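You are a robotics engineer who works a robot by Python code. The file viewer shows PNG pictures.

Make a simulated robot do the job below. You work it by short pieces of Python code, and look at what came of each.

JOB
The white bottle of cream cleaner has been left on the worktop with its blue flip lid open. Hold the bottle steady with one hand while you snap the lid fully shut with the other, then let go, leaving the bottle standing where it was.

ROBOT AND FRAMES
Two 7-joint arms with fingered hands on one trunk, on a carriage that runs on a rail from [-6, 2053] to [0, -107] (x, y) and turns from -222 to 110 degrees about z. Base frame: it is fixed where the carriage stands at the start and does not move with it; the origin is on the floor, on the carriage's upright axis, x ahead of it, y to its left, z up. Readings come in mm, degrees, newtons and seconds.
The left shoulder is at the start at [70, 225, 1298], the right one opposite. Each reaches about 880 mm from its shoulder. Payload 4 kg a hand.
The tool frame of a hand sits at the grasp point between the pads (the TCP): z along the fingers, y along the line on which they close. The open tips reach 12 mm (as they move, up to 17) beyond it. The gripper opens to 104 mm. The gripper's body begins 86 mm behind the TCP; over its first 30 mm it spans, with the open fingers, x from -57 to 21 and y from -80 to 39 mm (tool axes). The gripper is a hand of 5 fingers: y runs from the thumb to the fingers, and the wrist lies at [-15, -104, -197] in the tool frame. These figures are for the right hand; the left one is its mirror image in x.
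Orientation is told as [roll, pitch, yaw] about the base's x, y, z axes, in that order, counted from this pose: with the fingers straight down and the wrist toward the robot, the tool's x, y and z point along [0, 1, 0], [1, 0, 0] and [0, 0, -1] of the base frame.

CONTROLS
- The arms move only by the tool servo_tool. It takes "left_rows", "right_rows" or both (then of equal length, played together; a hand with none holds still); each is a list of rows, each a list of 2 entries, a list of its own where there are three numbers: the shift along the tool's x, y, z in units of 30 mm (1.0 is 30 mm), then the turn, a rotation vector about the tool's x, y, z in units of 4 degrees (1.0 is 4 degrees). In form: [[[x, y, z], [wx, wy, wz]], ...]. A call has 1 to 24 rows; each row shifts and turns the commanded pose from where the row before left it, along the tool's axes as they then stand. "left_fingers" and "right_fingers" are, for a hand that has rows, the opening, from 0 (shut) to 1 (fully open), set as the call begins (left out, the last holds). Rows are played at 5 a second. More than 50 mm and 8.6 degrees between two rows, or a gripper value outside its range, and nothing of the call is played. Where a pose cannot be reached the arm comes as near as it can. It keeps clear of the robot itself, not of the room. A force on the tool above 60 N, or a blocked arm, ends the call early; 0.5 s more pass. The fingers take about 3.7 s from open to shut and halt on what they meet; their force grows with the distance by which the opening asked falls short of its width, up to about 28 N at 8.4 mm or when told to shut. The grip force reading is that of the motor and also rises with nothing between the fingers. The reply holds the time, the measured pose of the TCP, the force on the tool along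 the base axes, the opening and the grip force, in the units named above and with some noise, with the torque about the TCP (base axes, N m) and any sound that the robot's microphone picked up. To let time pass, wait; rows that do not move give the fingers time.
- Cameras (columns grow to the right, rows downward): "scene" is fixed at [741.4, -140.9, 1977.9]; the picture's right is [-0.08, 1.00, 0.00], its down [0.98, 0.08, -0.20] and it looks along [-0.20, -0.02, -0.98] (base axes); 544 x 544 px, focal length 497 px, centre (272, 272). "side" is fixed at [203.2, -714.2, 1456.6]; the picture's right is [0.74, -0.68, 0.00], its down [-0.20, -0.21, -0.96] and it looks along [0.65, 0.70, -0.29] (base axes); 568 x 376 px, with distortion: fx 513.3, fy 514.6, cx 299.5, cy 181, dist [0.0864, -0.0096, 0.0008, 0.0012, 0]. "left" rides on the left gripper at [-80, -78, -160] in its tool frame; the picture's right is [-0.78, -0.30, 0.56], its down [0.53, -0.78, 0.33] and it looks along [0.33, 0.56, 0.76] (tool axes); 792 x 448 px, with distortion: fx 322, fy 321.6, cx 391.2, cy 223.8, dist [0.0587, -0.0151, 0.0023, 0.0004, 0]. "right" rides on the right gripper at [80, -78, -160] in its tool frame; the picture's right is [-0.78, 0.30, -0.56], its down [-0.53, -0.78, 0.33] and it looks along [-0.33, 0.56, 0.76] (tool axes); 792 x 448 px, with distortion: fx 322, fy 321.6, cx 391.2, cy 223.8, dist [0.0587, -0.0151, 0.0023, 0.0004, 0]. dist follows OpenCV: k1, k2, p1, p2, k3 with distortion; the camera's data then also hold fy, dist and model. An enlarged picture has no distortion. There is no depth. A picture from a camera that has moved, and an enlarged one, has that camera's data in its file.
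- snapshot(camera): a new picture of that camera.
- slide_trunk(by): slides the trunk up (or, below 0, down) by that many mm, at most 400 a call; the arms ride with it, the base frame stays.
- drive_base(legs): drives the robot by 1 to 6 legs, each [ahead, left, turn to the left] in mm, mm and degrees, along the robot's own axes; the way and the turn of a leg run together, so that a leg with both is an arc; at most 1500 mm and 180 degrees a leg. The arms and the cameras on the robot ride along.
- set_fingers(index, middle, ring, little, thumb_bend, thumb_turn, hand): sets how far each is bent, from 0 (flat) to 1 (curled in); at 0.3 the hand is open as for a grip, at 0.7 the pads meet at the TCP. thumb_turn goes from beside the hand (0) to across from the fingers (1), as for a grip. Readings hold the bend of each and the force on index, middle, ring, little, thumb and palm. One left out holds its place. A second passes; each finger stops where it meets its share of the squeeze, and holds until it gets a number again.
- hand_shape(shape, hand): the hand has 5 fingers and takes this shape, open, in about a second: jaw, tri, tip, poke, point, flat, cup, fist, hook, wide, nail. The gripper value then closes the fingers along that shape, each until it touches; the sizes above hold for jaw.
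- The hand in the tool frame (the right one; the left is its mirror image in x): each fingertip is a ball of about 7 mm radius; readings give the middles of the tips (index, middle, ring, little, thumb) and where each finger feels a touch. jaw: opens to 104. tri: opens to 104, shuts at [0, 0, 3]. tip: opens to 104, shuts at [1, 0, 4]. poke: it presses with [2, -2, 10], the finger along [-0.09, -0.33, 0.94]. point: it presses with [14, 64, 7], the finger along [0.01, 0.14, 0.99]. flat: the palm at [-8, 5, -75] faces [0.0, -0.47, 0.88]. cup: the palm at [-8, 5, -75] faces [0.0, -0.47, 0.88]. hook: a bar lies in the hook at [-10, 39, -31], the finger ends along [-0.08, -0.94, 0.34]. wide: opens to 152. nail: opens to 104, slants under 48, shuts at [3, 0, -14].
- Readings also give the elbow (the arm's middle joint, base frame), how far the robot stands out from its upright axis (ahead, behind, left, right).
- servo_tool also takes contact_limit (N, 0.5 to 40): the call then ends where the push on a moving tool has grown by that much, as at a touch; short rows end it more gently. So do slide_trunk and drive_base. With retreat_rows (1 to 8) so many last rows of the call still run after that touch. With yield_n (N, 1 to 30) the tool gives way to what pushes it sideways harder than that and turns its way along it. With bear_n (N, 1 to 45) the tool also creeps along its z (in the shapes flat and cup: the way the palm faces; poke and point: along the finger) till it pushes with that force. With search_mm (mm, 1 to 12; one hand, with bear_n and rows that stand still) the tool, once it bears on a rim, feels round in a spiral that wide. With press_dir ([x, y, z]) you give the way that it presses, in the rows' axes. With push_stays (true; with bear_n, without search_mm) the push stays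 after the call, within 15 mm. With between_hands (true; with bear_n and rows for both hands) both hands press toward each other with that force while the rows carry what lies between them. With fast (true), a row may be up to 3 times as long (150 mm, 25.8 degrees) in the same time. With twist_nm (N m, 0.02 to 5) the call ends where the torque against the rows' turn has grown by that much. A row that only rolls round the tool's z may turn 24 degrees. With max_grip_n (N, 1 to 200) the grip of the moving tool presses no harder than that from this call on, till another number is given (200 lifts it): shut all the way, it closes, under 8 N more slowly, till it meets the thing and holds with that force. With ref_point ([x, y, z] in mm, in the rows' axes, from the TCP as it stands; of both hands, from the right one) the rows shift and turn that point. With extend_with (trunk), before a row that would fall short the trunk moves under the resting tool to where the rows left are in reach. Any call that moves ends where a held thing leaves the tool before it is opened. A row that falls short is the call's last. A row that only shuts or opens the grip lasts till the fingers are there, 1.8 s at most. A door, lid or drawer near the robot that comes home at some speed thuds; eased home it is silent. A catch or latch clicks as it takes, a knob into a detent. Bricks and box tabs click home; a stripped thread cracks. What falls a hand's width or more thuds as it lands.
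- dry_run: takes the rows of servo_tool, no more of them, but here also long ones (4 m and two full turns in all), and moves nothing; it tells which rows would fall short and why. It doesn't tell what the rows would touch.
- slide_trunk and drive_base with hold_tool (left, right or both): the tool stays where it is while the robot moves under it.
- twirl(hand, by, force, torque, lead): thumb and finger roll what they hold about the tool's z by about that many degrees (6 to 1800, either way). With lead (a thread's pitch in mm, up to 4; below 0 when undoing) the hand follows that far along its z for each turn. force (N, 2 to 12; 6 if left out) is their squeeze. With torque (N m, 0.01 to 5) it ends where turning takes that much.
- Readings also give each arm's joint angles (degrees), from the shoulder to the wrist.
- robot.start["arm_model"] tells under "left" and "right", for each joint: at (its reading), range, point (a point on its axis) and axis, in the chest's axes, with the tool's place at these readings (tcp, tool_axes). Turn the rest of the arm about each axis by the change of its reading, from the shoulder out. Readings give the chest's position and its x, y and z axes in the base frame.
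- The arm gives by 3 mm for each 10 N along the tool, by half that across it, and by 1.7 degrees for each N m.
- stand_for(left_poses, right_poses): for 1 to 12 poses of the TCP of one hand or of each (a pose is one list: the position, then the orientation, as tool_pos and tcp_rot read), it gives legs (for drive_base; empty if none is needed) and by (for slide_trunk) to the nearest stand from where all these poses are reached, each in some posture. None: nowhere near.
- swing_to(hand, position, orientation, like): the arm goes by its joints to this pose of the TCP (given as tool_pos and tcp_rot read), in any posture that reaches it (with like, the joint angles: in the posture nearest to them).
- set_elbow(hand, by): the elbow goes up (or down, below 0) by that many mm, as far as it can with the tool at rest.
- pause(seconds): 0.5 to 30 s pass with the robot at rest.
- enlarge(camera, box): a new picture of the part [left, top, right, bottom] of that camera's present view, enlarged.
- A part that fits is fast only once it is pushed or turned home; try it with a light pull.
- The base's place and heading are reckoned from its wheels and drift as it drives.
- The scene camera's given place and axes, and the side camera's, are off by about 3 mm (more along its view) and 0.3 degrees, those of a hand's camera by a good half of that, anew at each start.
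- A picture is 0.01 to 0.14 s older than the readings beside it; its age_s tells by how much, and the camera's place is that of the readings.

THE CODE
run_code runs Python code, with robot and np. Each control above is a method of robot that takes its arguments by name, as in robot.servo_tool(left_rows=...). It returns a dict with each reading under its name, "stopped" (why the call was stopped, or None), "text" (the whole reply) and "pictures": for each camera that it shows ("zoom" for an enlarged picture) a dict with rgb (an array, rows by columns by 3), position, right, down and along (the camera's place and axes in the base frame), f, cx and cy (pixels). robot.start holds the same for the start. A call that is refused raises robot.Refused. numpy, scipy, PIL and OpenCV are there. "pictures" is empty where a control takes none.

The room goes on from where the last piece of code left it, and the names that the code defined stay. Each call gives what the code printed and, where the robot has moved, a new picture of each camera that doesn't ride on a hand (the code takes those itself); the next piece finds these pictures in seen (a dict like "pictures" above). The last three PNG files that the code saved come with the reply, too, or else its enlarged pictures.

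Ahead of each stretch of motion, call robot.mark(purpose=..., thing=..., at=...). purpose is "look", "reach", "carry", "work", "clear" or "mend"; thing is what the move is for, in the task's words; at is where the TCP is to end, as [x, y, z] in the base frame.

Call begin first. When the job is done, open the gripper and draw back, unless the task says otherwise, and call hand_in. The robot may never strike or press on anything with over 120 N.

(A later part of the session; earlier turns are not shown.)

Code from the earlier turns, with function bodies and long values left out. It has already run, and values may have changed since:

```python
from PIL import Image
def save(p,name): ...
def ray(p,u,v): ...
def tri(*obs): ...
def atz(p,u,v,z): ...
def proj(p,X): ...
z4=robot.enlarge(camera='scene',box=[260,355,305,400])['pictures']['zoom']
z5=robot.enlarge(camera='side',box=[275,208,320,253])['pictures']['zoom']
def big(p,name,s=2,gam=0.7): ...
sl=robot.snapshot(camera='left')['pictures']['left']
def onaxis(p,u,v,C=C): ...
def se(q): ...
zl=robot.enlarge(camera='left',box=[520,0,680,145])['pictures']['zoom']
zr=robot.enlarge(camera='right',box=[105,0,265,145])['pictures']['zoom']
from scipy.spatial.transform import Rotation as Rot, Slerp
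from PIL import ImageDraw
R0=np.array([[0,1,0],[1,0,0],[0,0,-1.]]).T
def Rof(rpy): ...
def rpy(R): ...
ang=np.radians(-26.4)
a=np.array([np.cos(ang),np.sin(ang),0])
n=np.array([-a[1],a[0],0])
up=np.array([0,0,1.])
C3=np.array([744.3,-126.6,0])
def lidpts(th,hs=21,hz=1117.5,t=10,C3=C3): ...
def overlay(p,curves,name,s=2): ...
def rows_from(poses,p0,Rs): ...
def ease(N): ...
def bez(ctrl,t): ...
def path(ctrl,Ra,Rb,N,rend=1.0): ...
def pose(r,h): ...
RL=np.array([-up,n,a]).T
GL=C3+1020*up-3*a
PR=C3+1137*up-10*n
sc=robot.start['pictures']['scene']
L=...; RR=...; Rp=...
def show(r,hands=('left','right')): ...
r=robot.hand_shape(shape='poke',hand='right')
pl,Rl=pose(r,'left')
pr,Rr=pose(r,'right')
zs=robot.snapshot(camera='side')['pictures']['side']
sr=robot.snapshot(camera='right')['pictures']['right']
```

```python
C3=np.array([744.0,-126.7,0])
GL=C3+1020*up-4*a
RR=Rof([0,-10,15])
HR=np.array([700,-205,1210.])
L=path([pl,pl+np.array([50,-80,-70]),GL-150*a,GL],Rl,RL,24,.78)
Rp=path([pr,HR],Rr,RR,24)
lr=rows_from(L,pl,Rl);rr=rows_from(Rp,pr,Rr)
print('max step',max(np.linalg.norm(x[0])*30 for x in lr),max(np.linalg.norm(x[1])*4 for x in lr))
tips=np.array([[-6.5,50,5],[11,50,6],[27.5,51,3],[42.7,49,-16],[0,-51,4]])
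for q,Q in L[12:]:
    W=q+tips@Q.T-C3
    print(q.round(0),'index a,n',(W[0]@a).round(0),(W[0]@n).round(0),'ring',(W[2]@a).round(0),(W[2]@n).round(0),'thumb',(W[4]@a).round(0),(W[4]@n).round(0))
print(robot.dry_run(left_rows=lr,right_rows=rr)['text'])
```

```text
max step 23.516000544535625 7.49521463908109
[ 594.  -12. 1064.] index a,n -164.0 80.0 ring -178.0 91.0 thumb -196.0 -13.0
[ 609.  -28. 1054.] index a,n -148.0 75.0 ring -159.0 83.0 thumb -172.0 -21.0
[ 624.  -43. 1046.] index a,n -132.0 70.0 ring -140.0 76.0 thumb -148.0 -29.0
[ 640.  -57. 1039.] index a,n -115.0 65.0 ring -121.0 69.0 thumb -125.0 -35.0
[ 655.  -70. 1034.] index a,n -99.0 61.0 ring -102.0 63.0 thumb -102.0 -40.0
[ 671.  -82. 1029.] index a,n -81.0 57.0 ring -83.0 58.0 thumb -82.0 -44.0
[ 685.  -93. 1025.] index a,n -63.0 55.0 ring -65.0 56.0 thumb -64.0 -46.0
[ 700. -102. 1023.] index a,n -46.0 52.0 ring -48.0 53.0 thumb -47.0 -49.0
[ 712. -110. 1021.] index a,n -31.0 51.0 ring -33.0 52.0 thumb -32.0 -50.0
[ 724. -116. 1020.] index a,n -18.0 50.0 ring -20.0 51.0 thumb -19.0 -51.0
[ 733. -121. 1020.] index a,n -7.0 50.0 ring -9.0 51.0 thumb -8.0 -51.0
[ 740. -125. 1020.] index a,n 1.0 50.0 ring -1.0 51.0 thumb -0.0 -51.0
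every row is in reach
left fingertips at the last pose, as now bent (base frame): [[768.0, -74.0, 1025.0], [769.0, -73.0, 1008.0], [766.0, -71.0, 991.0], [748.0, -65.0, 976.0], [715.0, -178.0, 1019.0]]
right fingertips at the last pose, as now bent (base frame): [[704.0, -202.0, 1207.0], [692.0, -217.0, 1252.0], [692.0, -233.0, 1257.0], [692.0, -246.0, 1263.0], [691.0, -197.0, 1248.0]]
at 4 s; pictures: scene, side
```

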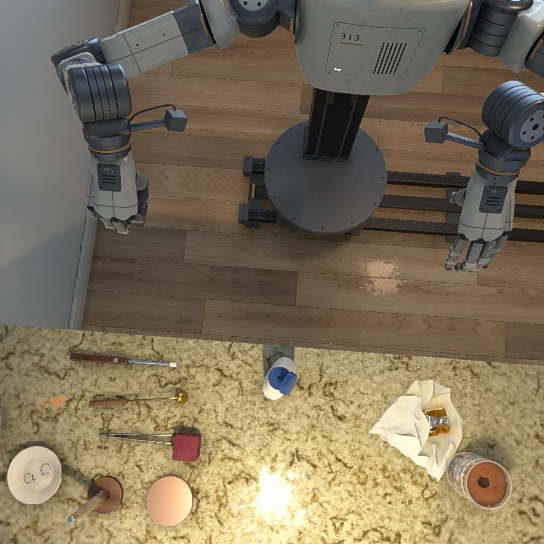

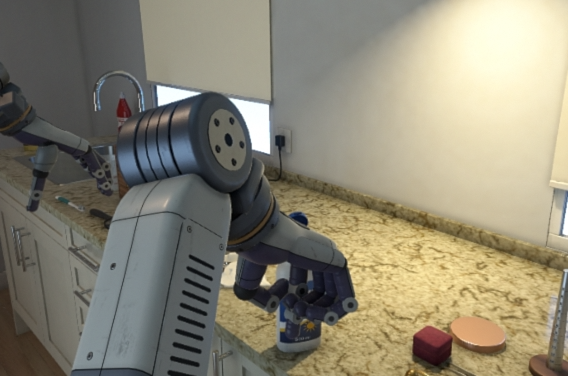

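```python
robot.mark(purpose='reach',thing='bottle of cream cleaner',at=GL.round(1).tolist())
r=robot.servo_tool(left_rows=lr,right_rows=rr,left_fingers=0.85);show(r)
def hands():
    global sl,sr
    sl=robot.snapshot(camera='left')['pictures']['left'];sr=robot.snapshot(camera='right')['pictures']['right']
    Image.fromarray(np.vstack([sl['rgb'],sr['rgb']])).save('h.png')
hands()
zc=robot.enlarge(camera='scene',box=[215,300,345,430])['pictures']['zoom'];big(zc,'zc.png',1)
```

```text
t 9.1 stopped None
left {'tool_pos': [739.4, -122.1, 1019.7], 'tcp_rot': [-90.1, -0.1, 63.4], 'contact_force': [0.4, -0.2, -0.3], 'wrist_torque': [0.01, -0.04, 0.01], 'gripper_width': 88.5, 'gripper_force': 0.0, 'shape': 'jaw', 'bend': [0.36, 0.36, 0.36, 0.36, 0.36, 0.98], 'finger forces': [0.0, 0.0, 0.0, 0.0, 0.0, 0.0], 'fingertips': [[-6.0, 51.6, 4.4], [10.6, 51.1, 4.1], [27.0, 51.9, 0.2], [42.8, 52.0, -15.9], [-0.9, -51.9, 3.2]], 'joint angles': [90.1, -15.3, -128.0, 58.6, -164.2, 79.7, 32.2], 'elbow': [390.6, 122.1, 1167.6]}
right {'tool_pos': [702.6, -204.1, 1210.1], 'tcp_rot': [0.1, -9.7, 14.9], 'contact_force': [0.1, 0.7, -0.2], 'wrist_torque': [0.04, -0.01, 0.02], 'gripper_width': 0.2, 'gripper_force': 0.1, 'shape': 'poke', 'bend': [0.71, 0.93, 0.95, 0.96, 1.0, 1.0], 'finger forces': [0.0, 0.0, 0.1, 0.0, 0.0, 0.1], 'fingertips': [[1.7, 1.0, 3.1], [-9.4, -4.3, -47.6], [-25.8, -7.4, -54.8], [-37.4, -9.2, -62.1], [7.2, -3.1, -41.0]], 'joint angles': [88.1, 31.4, -45.9, 75.7, -121.7, 86.7, -162.7], 'elbow': [369.5, -390.0, 1180.1]}
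{"left joints allow a turn about the tool's z of": [20.0, -240.0], "right joints allow a turn about the tool's z of": [110.0, -10.0], 'trunk travel left (down, up)': [-673.0, 267.0], 'robot x, y, heading': [-1.0, -1.5, 0.1], 'chest position': [-0.4, 0.1, 1178.1]}
at 9 s; pictures: scene, side, h.png, zc.png
```

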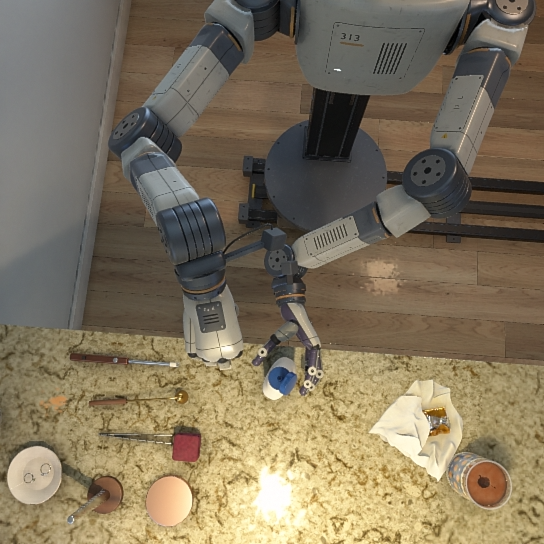

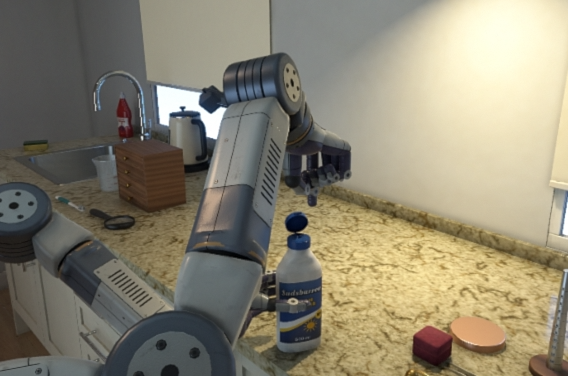

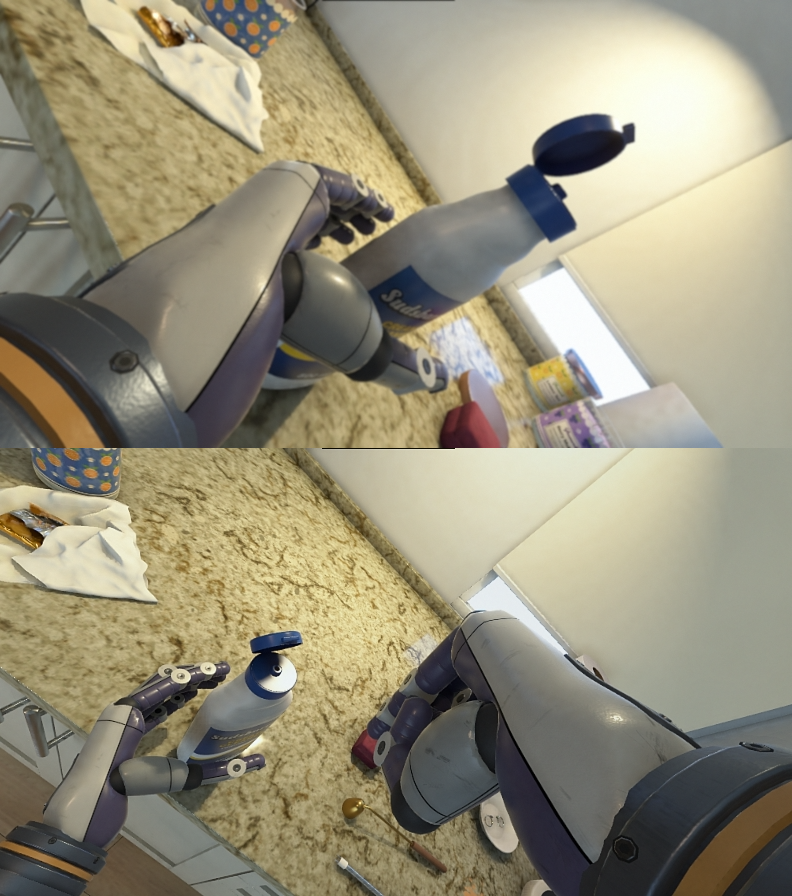

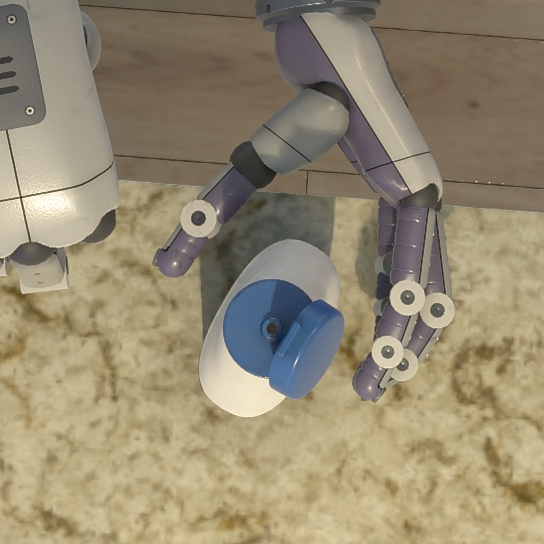

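```python
pl,Rl=pose(r,'left');pr,Rr=pose(r,'right')
th=atz(zc,172,261,1020.6);ix=atz(zc,368,384,1025.7);Cs=np.array([744.9,-127.2,0])
print('thumb',(th-Cs)@a,(th-Cs)@n,'index',(ix-Cs)@a,(ix-Cs)@n,'kin',(pl-C3)@a,(pl-C3)@n)
offn=0.5*(((th+ix)/2-Cs)@n+(pl-C3)@n);print(offn)
d=-np.clip(offn,-3,3)*n+1.5*a
rows=[[(Rl.T@d/30/3).tolist(),[0,0,0]]]*3+[[[0,0,0],[0,0,0]]]*8
robot.mark(purpose='reach',thing='bottle of cream cleaner',at=(pl+d).round(1).tolist())
r=robot.servo_tool(left_rows=rows,left_fingers=0.0,max_grip_n=12);show(r)
hands()
zc=robot.enlarge(camera='scene',box=[215,300,345,430])['pictures']['zoom'];big(zc,'zc.png',1)
zs=robot.enlarge(camera='side',box=[225,200,385,360])['pictures']['zoom'];big(zs,'zs.png',1)
```

```text
thumb -2.789535725425626 -52.40561506591228 index -1.5085924433495634 50.718577945757424 kin -6.16559592135199 2.07495227285063
0.6157168563866011
t 13.6 stopped None
left {'tool_pos': [740.2, -125.3, 1017.9], 'tcp_rot': [-90.0, -0.2, 63.4], 'contact_force': [-0.5, 0.8, -2.4], 'mean force': [-0.61, 0.43, -1.83], 'wrist_torque': [0.03, 0.01, -0.01], 'gripper_width': 38.0, 'gripper_force': 12.3, 'shape': 'jaw', 'bend': [0.55, 0.55, 0.55, 0.58, 0.55, 1.0], 'finger forces': [5.7, 3.5, 1.2, 1.0, 11.4, 0.1], 'fingertips': [[-6.0, 26.1, 4.3], [11.1, 27.3, 3.8], [28.6, 27.1, 0.1], [42.8, 24.6, -12.4], [0.6, -28.5, 2.7]], 'touch': [[-6.0, 20.5, 3.8], [11.4, 21.1, 3.5], [27.8, 20.7, -0.7], [43.4, 19.2, -10.8], [0.3, -23.6, 3.2]], 'joint angles': [89.9, -15.6, -128.0, 58.0, -164.2, 79.5, 32.0], 'elbow': [393.6, 119.2, 1165.7]}
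right {'tool_pos': [701.0, -205.5, 1209.6], 'tcp_rot': [0.1, -9.7, 14.9], 'contact_force': [-0.1, 0.7, -0.5], 'mean force': [0.0, 0.07, -0.03], 'wrist_torque': [0.0, 0.0, 0.01], 'gripper_width': 0.2, 'gripper_force': 0.1, 'shape': 'poke', 'bend': [0.71, 0.93, 0.95, 0.96, 1.0, 1.0], 'finger forces': [0.0, 0.1, 0.0, 0.0, 0.0, 0.1], 'fingertips': [[1.7, 1.0, 3.1], [-9.4, -4.3, -47.6], [-25.8, -7.4, -54.8], [-37.4, -9.2, -62.1], [7.2, -3.1, -41.0]], 'joint angles': [88.0, 31.5, -45.8, 75.7, -121.7, 86.7, -162.6], 'elbow': [369.5, -390.0, 1180.1]}
{"left joints allow a turn about the tool's z of": [20.0, -240.0], 'trunk travel left (down, up)': [-673.0, 267.0], 'robot x, y, heading': [-1.0, -1.5, 0.1], 'chest position': [-0.2, -0.1, 1178.1]}
at 14 s; pictures: scene, side, h.png, zc.png, zs.png
```

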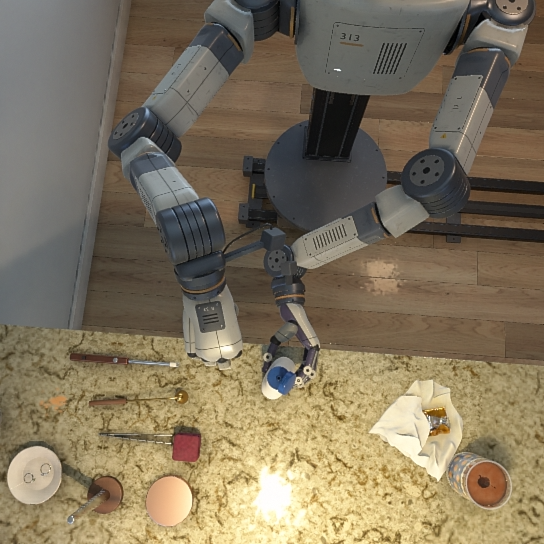

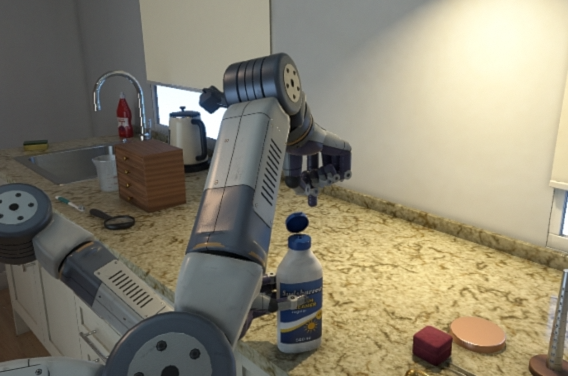

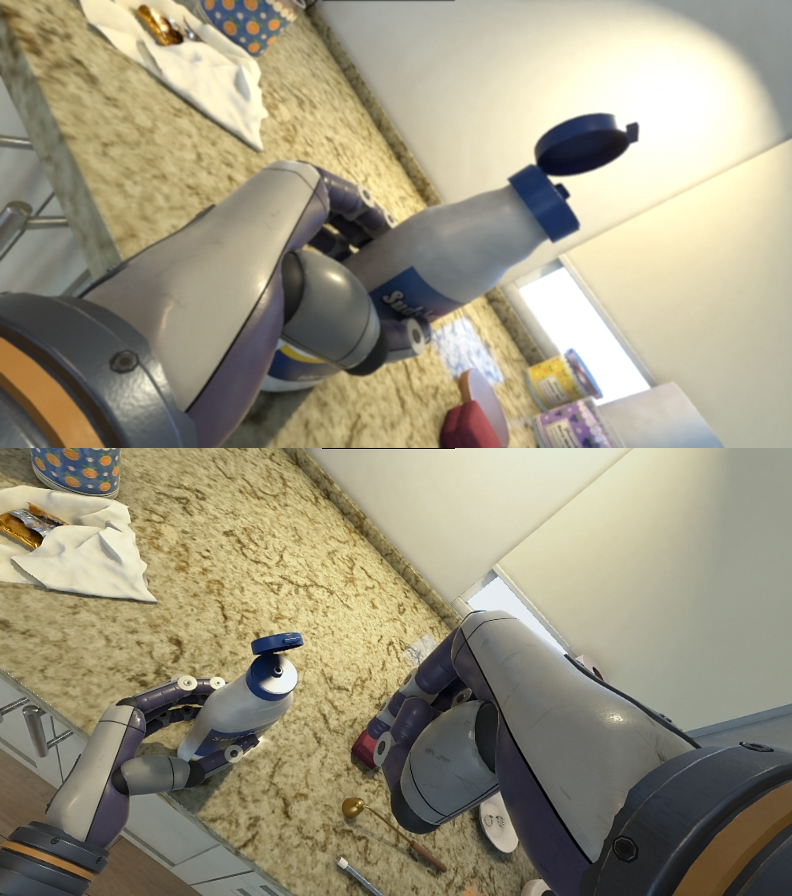

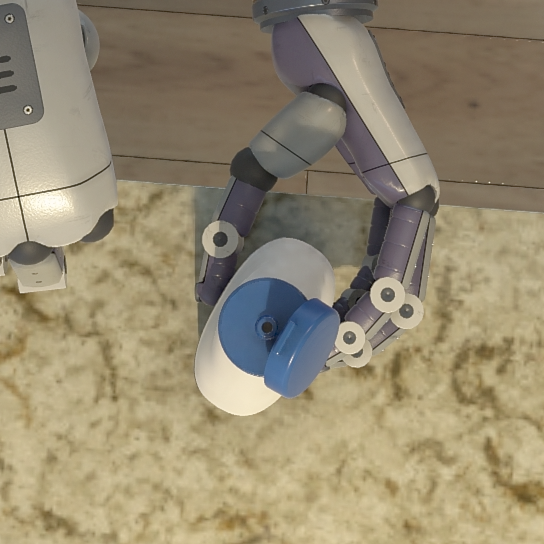

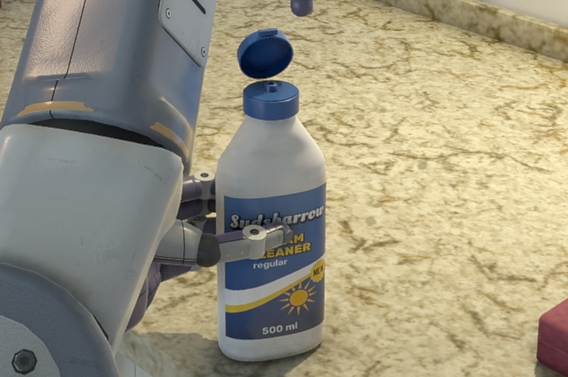

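```python
sp=tri((zc,267,327),(zs,272,84));print(sp)
C3=np.array([sp[0][0]-0.3,sp[0][1]-0.2,0])
pl,Rl=pose(r,'left');pr,Rr=pose(r,'right')
tipR=np.array(r['right_fingertips'][0])
RR=Rof([0,-10,12])
def tcp(s,z): return C3+s*n+z*up-RR@tipR
def arcpt(th,rad,w=15.6):
    t=np.radians(th);return 21-rad*np.cos(t)+w*np.sin(t),1118+rad*np.sin(t)+w*np.cos(t)
print([np.round(arcpt(t,30),1) for t in (70,50,30,10,0)])
B=tcp(37,1153)
Rp=path([pr,tcp(5,1205),tcp(55,1198),B],Rr,RR,10)
for q,Q in Rp:
    w=q+Q@tipR-C3;print(round(w@n),round(w@a),round(w[2]))
arc=[(tcp(*arcpt(t,29+2*(70-t)/70)),RR) for t in np.linspace(70,0,11)]
dr=robot.dry_run(right_rows=rows_from(Rp+arc+[(tcp(-10,1118),RR)],pr,Rr))['text'];print(dr)
if dr.startswith('every row'):
    robot.mark(purpose='reach',thing='blue flip lid',at=B.round(1).tolist())
    r=robot.servo_tool(right_rows=rows_from(Rp,pr,Rr));show(r)
    hands()
    zs=robot.enlarge(camera='side',box=[255,185,335,265])['pictures']['zoom'];big(zs,'zs.png',1)
    zl=robot.enlarge(camera='left',box=[450,40,750,260])['pictures']['zoom'];big(zl,'zl.png',1)
```

```text
(array([ 744.1, -128.8, 1122. ]), [np.float64(0.5), np.float64(0.5)])
[array([  25.4, 1151.5]), array([  13.7, 1151. ]), array([   2.8, 1146.5]), array([  -5.8, 1138.6]), array([  -9. , 1133.6])]
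-71 -4 1206
-50 -3 1206
-27 -2 1204
-3 -1 1201
16 -1 1196
31 0 1189
38 0 1180
41 0 1170
39 0 1160
37 0 1153
every row is in reach
right fingertips at the last pose, as now bent (base frame): [[739.0, -137.0, 1119.0], [728.0, -151.0, 1167.0], [727.0, -167.0, 1174.0], [726.0, -180.0, 1181.0], [727.0, -135.0, 1161.0]]
t 16.1 stopped None
left {'tool_pos': [741.3, -125.1, 1018.0], 'tcp_rot': [-90.0, -0.2, 63.4], 'contact_force': [0.5, 0.5, -2.2], 'wrist_torque': [0.08, -0.01, 0.01], 'gripper_width': 38.6, 'gripper_force': 12.1, 'shape': 'jaw', 'bend': [0.55, 0.55, 0.55, 0.58, 0.55, 1.0], 'finger forces': [6.0, 3.6, 1.0, 0.4, 11.1, 0.0], 'fingertips': [[-4.8, 25.9, 3.6], [11.2, 25.4, 4.3], [28.6, 27.1, 0.1], [41.8, 25.4, -12.3], [0.6, -28.5, 2.7]], 'touch': [[-4.9, 21.5, 3.1], [10.6, 20.6, 3.7], [28.4, 21.5, 1.3], [41.3, 20.4, -10.3], [-0.1, -24.0, 3.3]], 'joint angles': [89.9, -15.6, -128.0, 57.9, -164.1, 79.4, 31.9], 'elbow': [393.6, 119.2, 1165.7]}
right {'tool_pos': [759.5, -99.1, 1156.5], 'tcp_rot': [0.0, -10.1, 12.3], 'contact_force': [0.1, -0.1, -0.1], 'wrist_torque': [-0.01, -0.01, -0.02], 'gripper_width': 0.2, 'gripper_force': 0.0, 'shape': 'poke', 'bend': [0.71, 0.93, 0.95, 0.96, 1.0, 1.0], 'finger forces': [0.0, 0.0, 0.1, 0.1, 0.0, 0.0], 'fingertips': [[1.7, 1.0, 3.1], [-9.4, -4.3, -47.6], [-25.8, -7.4, -54.8], [-37.4, -9.2, -62.1], [7.2, -3.1, -41.0]], 'joint angles': [87.8, 16.5, -52.9, 62.6, -130.9, 77.6, -156.1], 'elbow': [402.0, -310.1, 1176.0]}
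{"right joints allow a turn about the tool's z of": [80.0, -10.0], 'trunk travel left (down, up)': [-673.0, 267.0], 'robot x, y, heading': [-1.0, -1.5, 0.1], 'chest position': [-0.1, -0.1, 1178.0]}
at 16 s; pictures: scene, side, h.png, zs.png, zl.png
```

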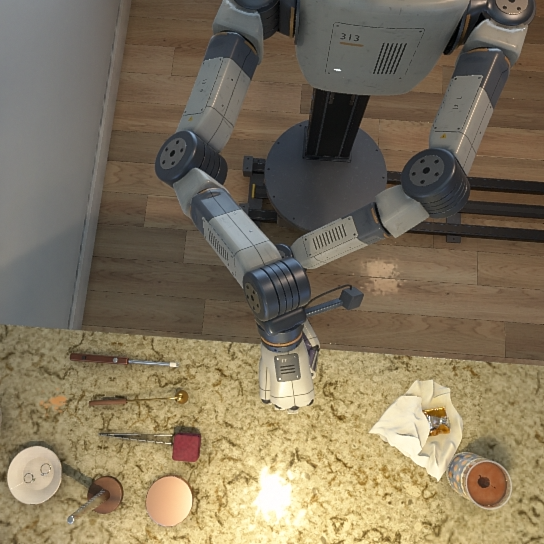

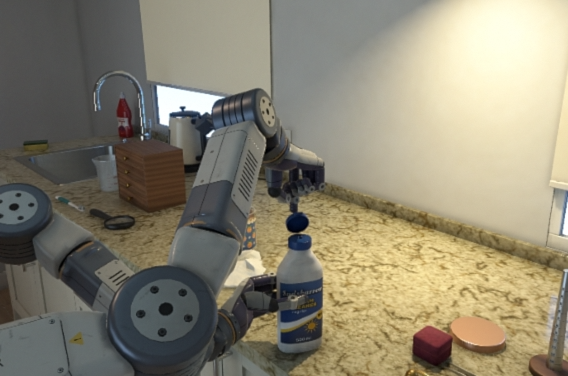

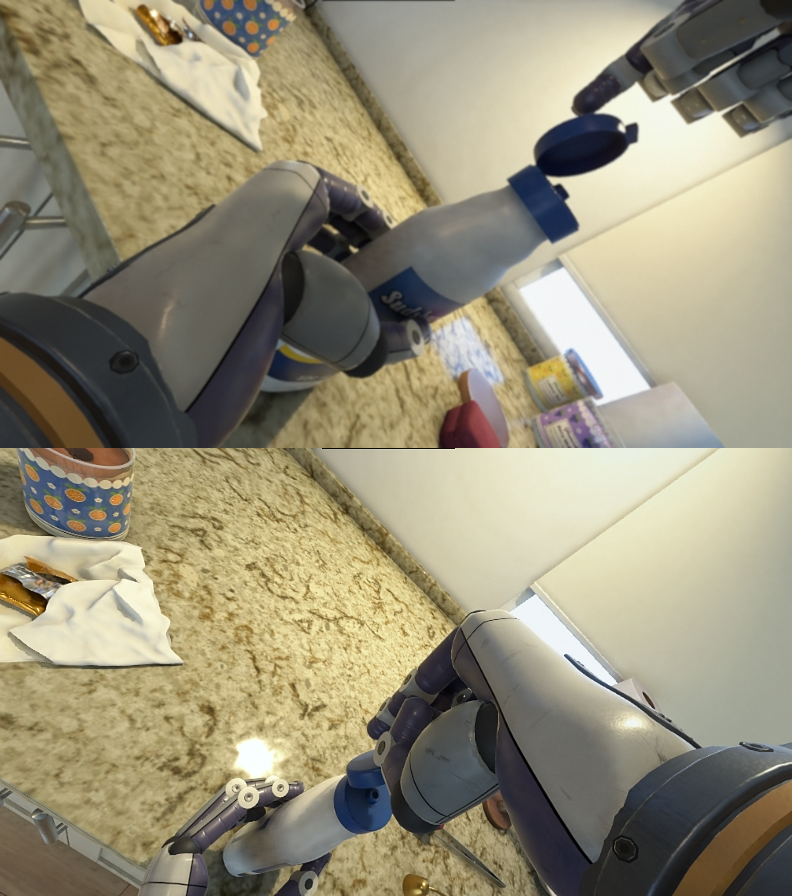

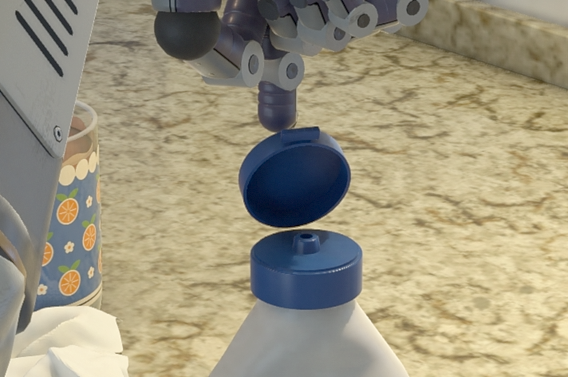

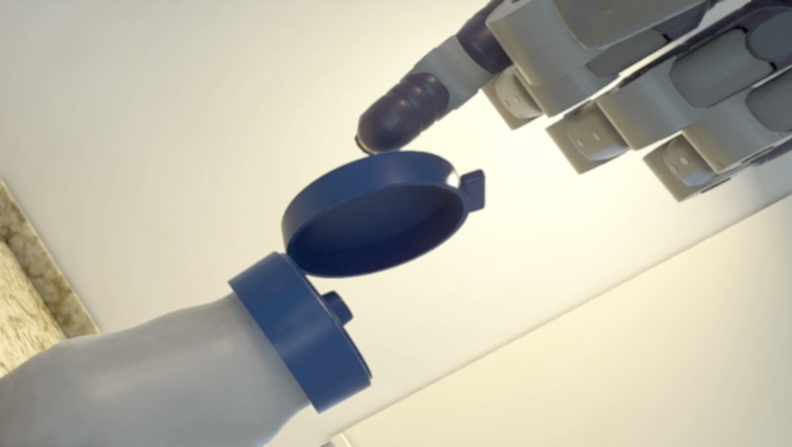

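```python
pr,Rr=pose(r,'right')
t=tri((zs,278,113),(zl,383,130));w=t[0]-C3;print(t,w@n,w@a,'kin',pr+Rr@tipR)
arc=[(tcp(30,1152),RR)]+[(tcp(*arcpt(t,28.5+3*(70-t)/70)),RR) for t in np.linspace(68,4,9)]
robot.mark(purpose='work',thing='blue flip lid',at=arc[-1][0].round(1).tolist())
r=robot.servo_tool(right_rows=rows_from(arc,B,RR),contact_limit=8);show(r)
zs=robot.enlarge(camera='side',box=[255,185,335,265])['pictures']['zoom'];big(zs,'zs.png',1)
zl=robot.enlarge(camera='left',box=[450,100,720,300])['pictures']['zoom'];big(zl,'zl.png',1)
```

```text
(array([ 760.5,  -95.5, 1155.1]), [np.float64(0.8), np.float64(0.8)]) 37.43175146040859 0.06310789330306499 kin [ 760.6309108   -97.11348226 1153.62340687]
t 18.7 stopped None
left {'tool_pos': [741.2, -125.2, 1017.9], 'tcp_rot': [-90.0, -0.2, 63.4], 'contact_force': [0.0, -0.5, -1.2], 'wrist_torque': [0.1, -0.01, -0.01], 'gripper_width': 38.6, 'gripper_force': 12.5, 'shape': 'jaw', 'bend': [0.55, 0.55, 0.55, 0.58, 0.55, 1.0], 'finger forces': [6.1, 3.5, 1.1, 0.7, 11.1, 0.0], 'fingertips': [[-4.8, 25.9, 3.6], [11.2, 25.4, 4.3], [28.6, 27.1, 0.1], [42.4, 24.8, -12.3], [0.6, -28.5, 2.7]], 'touch': [[-5.0, 20.9, 4.6], [11.3, 21.1, 4.5], [27.8, 20.7, 0.9], [43.3, 20.6, -10.7], [0.0, -24.6, 2.3]], 'joint angles': [89.8, -15.7, -128.1, 57.8, -164.2, 79.4, 32.0], 'elbow': [393.6, 119.2, 1165.7]}
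right {'tool_pos': [739.9, -137.8, 1138.6], 'tcp_rot': [0.0, -10.1, 12.3], 'contact_force': [0.0, 0.6, 0.0], 'wrist_torque': [0.0, 0.0, -0.02], 'gripper_width': 0.2, 'gripper_force': 0.1, 'shape': 'poke', 'bend': [0.71, 0.93, 0.95, 0.96, 1.0, 1.0], 'finger forces': [0.0, 0.0, 0.0, 0.1, 0.1, 0.0], 'fingertips': [[1.7, 1.0, 3.1], [-9.4, -4.3, -47.6], [-25.8, -7.4, -54.8], [-37.4, -9.2, -62.1], [7.2, -3.1, -41.0]], 'joint angles': [83.0, 23.9, -51.0, 72.6, -130.2, 79.0, -155.4], 'elbow': [385.6, -349.5, 1151.7]}
{"right joints allow a turn about the tool's z of": [100.0, -10.0], 'trunk travel left (down, up)': [-673.0, 267.0], 'robot x, y, heading': [-1.0, -1.5, 0.1], 'chest position': [-0.2, 0.1, 1178.5]}
at 19 s; pictures: scene, side, zs.png, zl.png
```

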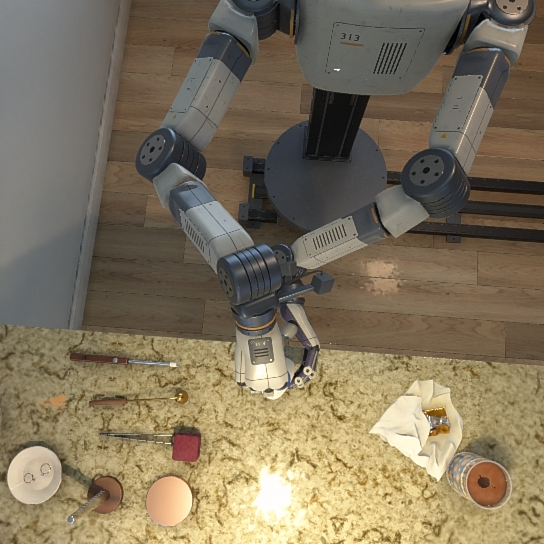

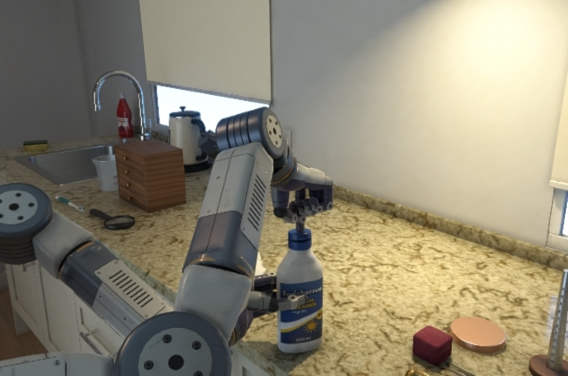

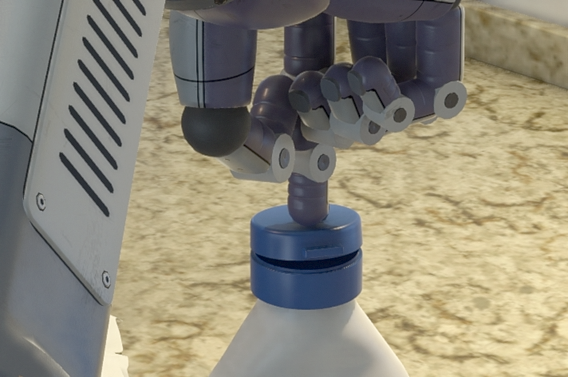

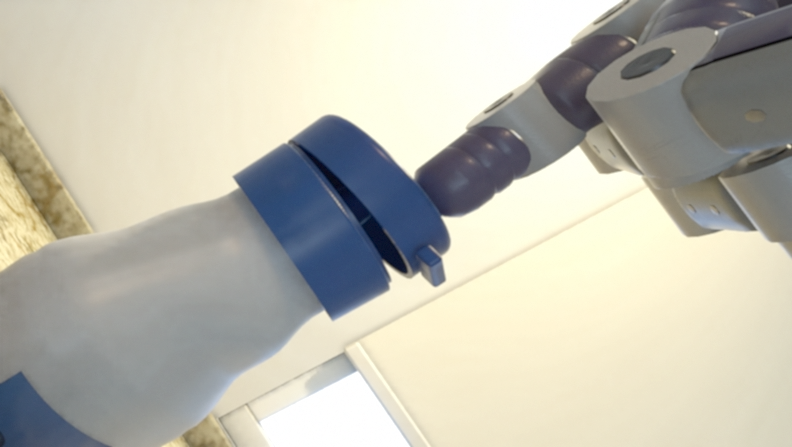

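```python
pr,Rr=pose(r,'right')
d=-11*up-1.0*n
robot.mark(purpose='work',thing='blue flip lid',at=(pr-4*up).round(1).tolist())
r=robot.servo_tool(right_rows=[[(RR.T@d/30/8).tolist(),[0,0,0]]]*8,contact_limit=22);show(r)
print([l for l in r['text'].split('\n') if 'sound' in l.lower() or 'click' in l.lower()])
zs=robot.enlarge(camera='side',box=[265,205,335,265])['pictures']['zoom'];big(zs,'zs.png',1)
zl=robot.enlarge(camera='left',box=[470,130,670,270])['pictures']['zoom'];big(zl,'zl.png',1)
```

```text
t 20.9 stopped None
left {'tool_pos': [741.3, -124.4, 1019.1], 'tcp_rot': [-90.1, -0.2, 63.4], 'contact_force': [0.2, -0.3, -2.7], 'wrist_torque': [0.07, 0.01, 0.02], 'gripper_width': 38.6, 'gripper_force': 11.7, 'shape': 'jaw', 'bend': [0.56, 0.55, 0.55, 0.58, 0.55, 1.0], 'finger forces': [5.7, 3.4, 1.2, 0.7, 11.3, 0.0], 'fingertips': [[-4.8, 25.9, 3.6], [11.2, 25.4, 4.3], [28.6, 27.1, 0.1], [42.4, 24.8, -12.3], [0.6, -28.5, 2.7]], 'touch': [[-4.8, 20.8, 4.4], [11.4, 21.6, 4.0], [28.2, 20.6, 0.7], [42.4, 19.8, -11.4], [0.0, -23.1, 3.2]], 'joint angles': [89.7, -15.7, -128.1, 57.7, -164.2, 79.3, 32.0], 'elbow': [393.0, 117.5, 1162.6]}
right {'tool_pos': [736.9, -139.4, 1133.8], 'tcp_rot': [0.3, -10.6, 12.2], 'contact_force': [0.1, 1.4, 9.5], 'wrist_torque': [0.09, -0.1, 0.0], 'gripper_width': 0.2, 'gripper_force': 0.1, 'shape': 'poke', 'bend': [0.71, 0.93, 0.95, 0.96, 1.0, 1.0], 'finger forces': [9.2, 0.0, 0.0, 0.0, 0.0, 0.1], 'fingertips': [[2.2, -0.9, 2.6], [-9.4, -4.3, -47.6], [-25.8, -7.4, -54.8], [-37.4, -9.2, -62.1], [7.2, -3.1, -41.0]], 'touch': [[4.4, 3.5, 9.7], None, None, None, None], 'joint angles': [82.2, 24.5, -51.1, 73.5, -130.4, 78.2, -155.0], 'elbow': [382.7, -355.9, 1141.7]}
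{"right joints allow a turn about the tool's z of": [100.0, -10.0], 'trunk travel left (down, up)': [-673.0, 267.0], 'robot x, y, heading': [-1.0, -1.5, 0.1], 'chest position': [-0.5, -0.3, 1177.9]}
[]
at 21 s; pictures: scene, side, zs.png, zl.png
```

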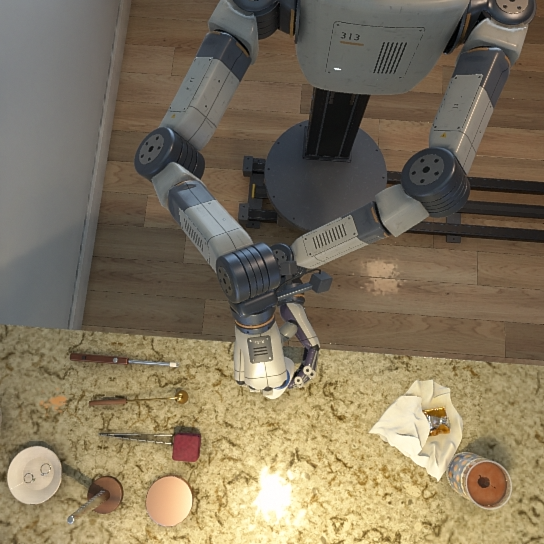

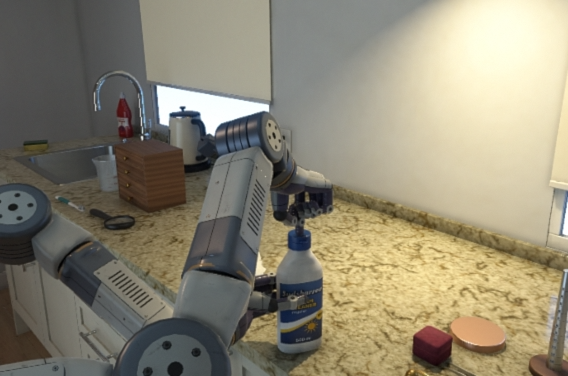

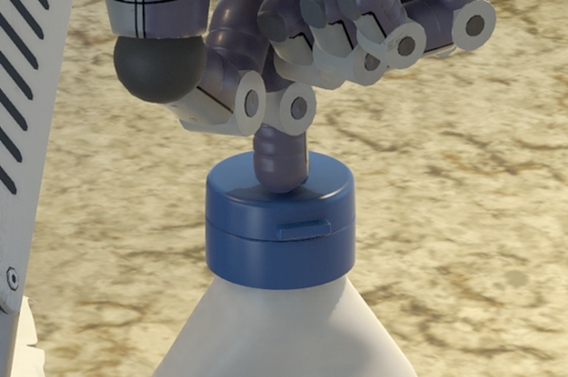

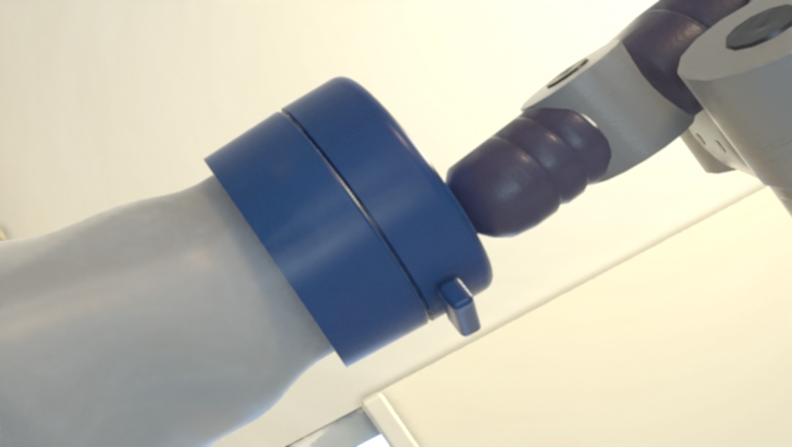

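```python
print(r['text'])
def seam():
    global zs,zl
    zs=robot.enlarge(camera='side',box=[280,225,320,253])['pictures']['zoom'];big(zs,'zs.png',2)
    zl=robot.enlarge(camera='left',box=[505,150,615,245])['pictures']['zoom'];big(zl,'zl.png',2)
seam()
```

```text
t: 20.9
left_tool_pos: [741.3, -124.4, 1019.1]
left_tcp_rot: [-90.1, -0.2, 63.4]
left_contact_force: [0.2, -0.3, -2.7]
left_wrist_torque: [0.07, 0.01, 0.02]
left_gripper_width: 38.6
left_gripper_force: 11.7
left_shape: jaw
left_bend: [0.56, 0.55, 0.55, 0.58, 0.55, 1.0]
left_finger forces: [5.7, 3.4, 1.2, 0.7, 11.3, 0.0]
left_fingertips: [[-4.8, 25.9, 3.6], [11.2, 25.4, 4.3], [28.6, 27.1, 0.1], [42.4, 24.8, -12.3], [0.6, -28.5, 2.7]]
left_touch: [[-4.8, 20.8, 4.4], [11.4, 21.6, 4.0], [28.2, 20.6, 0.7], [42.4, 19.8, -11.4], [0.0, -23.1, 3.2]]
left_joint angles: [89.7, -15.7, -128.1, 57.7, -164.2, 79.3, 32.0]
left_elbow: [393.0, 117.5, 1162.6]
right_tool_pos: [736.9, -139.4, 1133.8]
right_tcp_rot: [0.3, -10.6, 12.2]
right_contact_force: [0.1, 1.4, 9.5]
right_wrist_torque: [0.09, -0.1, 0.0]
right_gripper_width: 0.2
right_gripper_force: 0.1
right_shape: poke
right_bend: [0.71, 0.93, 0.95, 0.96, 1.0, 1.0]
right_finger forces: [9.2, 0.0, 0.0, 0.0, 0.0, 0.1]
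right_fingertips: [[2.2, -0.9, 2.6], [-9.4, -4.3, -47.6], [-25.8, -7.4, -54.8], [-37.4, -9.2, -62.1], [7.2, -3.1, -41.0]]
right_touch: [[4.4, 3.5, 9.7], -, -, -, -]
right_joint angles: [82.2, 24.5, -51.1, 73.5, -130.4, 78.2, -155.0]
right_elbow: [382.7, -355.9, 1141.7]
right joints allow a turn about the tool's z of: [100.0, -10.0]
trunk travel left (down, up): [-673.0, 267.0]
robot x, y, heading: [-1.0, -1.5, 0.1]
stands out: [777.0, 228.0, 2273.0, 433.0]
chest position: [-0.5, -0.3, 1177.9]
chest axes: [[1.0, 0.0, 0.0006], [0.0, 1.0, -0.0001], [-0.0006, 0.0001, 1.0]]
at 21 s; pictures: zs.png, zl.png
```

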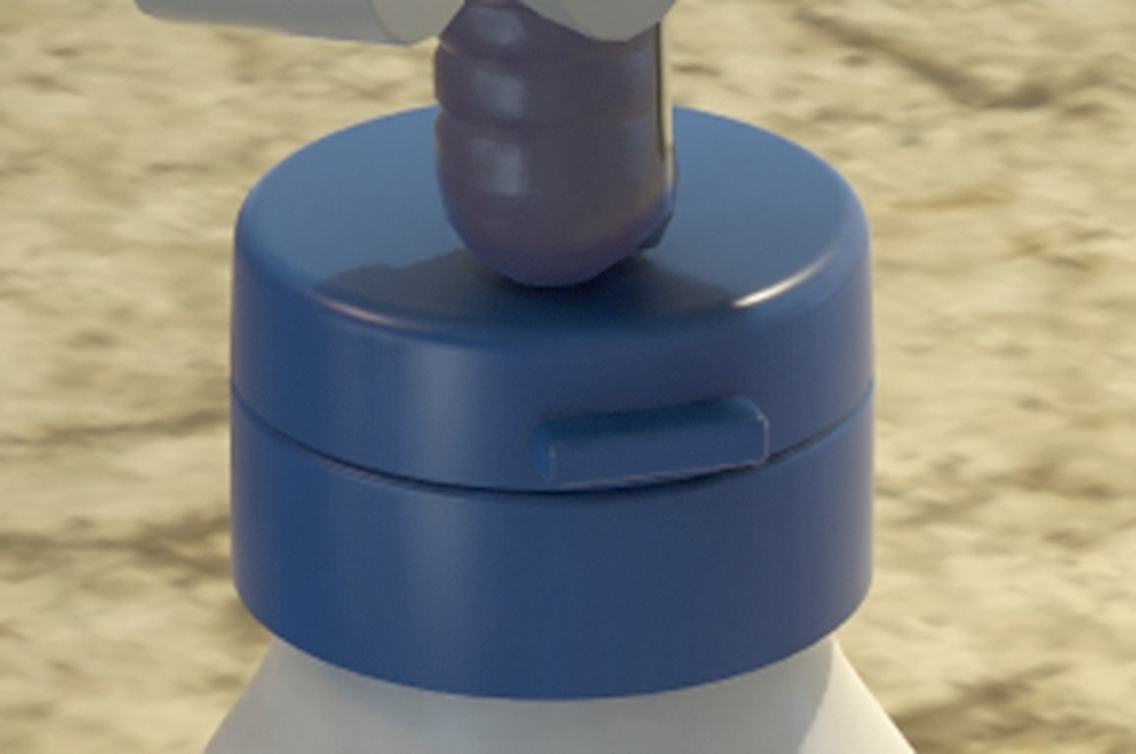

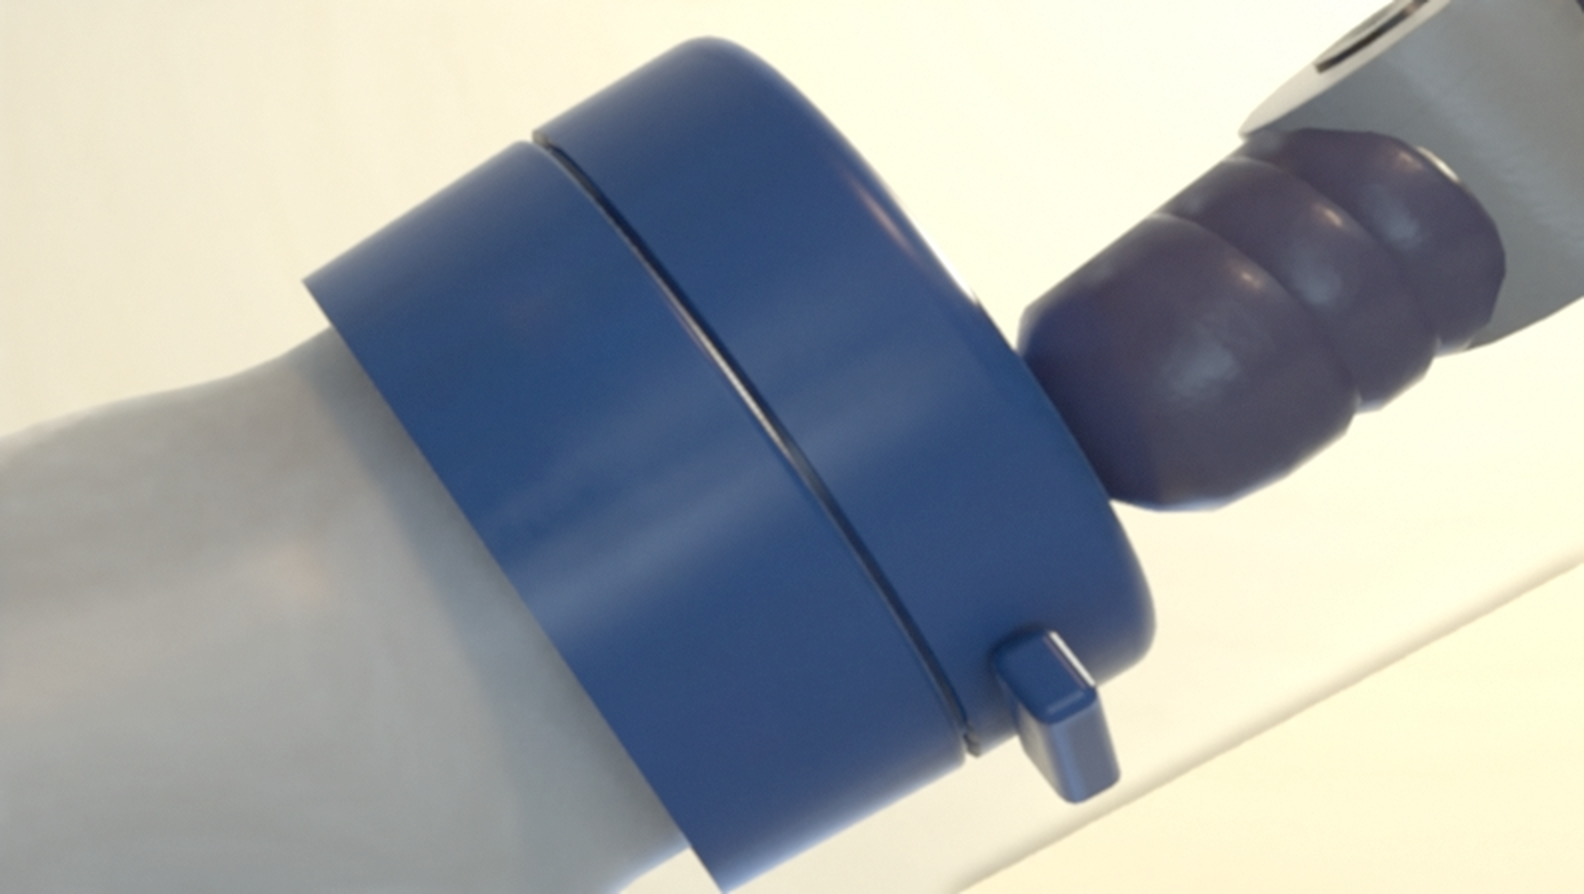

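```python
pr,Rr=pose(r,'right')
d=np.array([3.5,1.5,-8.5])
robot.mark(purpose='work',thing='blue flip lid',at=(pr+np.array([1,0,-1])).round(1).tolist())
r=robot.servo_tool(right_rows=[[(RR.T@d/30/5).tolist(),[0,0,0]]]*5,contact_limit=14);show(r)
print([l for l in r['text'].split('\n') if not l.startswith(('left','right'))])
seam()
```

```text
t 22.2 stopped None
left {'tool_pos': [741.2, -123.9, 1019.4], 'tcp_rot': [-90.1, -0.1, 63.4], 'contact_force': [3.2, -0.2, -5.7], 'wrist_torque': [0.03, 0.01, 0.03], 'gripper_width': 38.8, 'gripper_force': 12.0, 'shape': 'jaw', 'bend': [0.55, 0.55, 0.55, 0.58, 0.55, 1.0], 'finger forces': [6.1, 3.9, 1.2, 0.7, 10.5, 0.0], 'fingertips': [[-4.8, 25.9, 3.6], [10.8, 27.3, 3.4], [28.6, 27.1, 0.1], [42.4, 24.8, -12.3], [0.6, -28.5, 2.7]], 'touch': [[-5.1, 21.4, 4.2], [10.5, 20.9, 5.1], [27.6, 21.1, 1.0], [42.6, 20.3, -11.0], [-1.0, -23.9, 3.0]], 'joint angles': [89.7, -15.7, -128.1, 57.4, -164.2, 79.2, 32.0], 'elbow': [393.0, 117.5, 1162.6]}
right {'tool_pos': [739.7, -137.4, 1134.3], 'tcp_rot': [0.4, -11.2, 12.3], 'contact_force': [-1.3, -0.9, 19.8], 'wrist_torque': [0.07, -0.05, -0.01], 'gripper_width': 0.2, 'gripper_force': 0.1, 'shape': 'poke', 'bend': [0.71, 0.93, 0.95, 0.96, 1.0, 1.0], 'finger forces': [19.5, 0.0, 0.0, 0.1, 0.0, 0.0], 'fingertips': [[3.0, -1.9, 1.9], [-9.4, -4.3, -47.6], [-25.8, -7.4, -54.8], [-37.4, -9.2, -62.1], [6.9, -3.0, -40.9]], 'touch': [[4.7, 1.7, 9.9], None, None, None, None], 'joint angles': [82.1, 24.3, -51.2, 73.0, -130.6, 77.4, -155.1], 'elbow': [383.6, -350.6, 1147.6]}
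{"right joints allow a turn about the tool's z of": [100.0, -10.0], 'trunk travel left (down, up)': [-673.0, 267.0], 'robot x, y, heading': [-1.0, -1.5, 0.1], 'chest position': [-1.2, 0.3, 1178.0]}
['t: 22.2', 'trunk travel left (down, up): [-673.0, 267.0]', 'robot x, y, heading: [-1.0, -1.5, 0.1]', 'stands out: [779.0, 228.0, 2273.0, 432.0]', 'chest position: [-1.2, 0.3, 1178.0]', 'chest axes: [[1.0, -0.0001, 0.0016], [0.0001, 1.0, -0.0001], [-0.0016, 0.0001, 1.0]]']
at 22 s; pictures: scene, side, zs.png, zl.png
```

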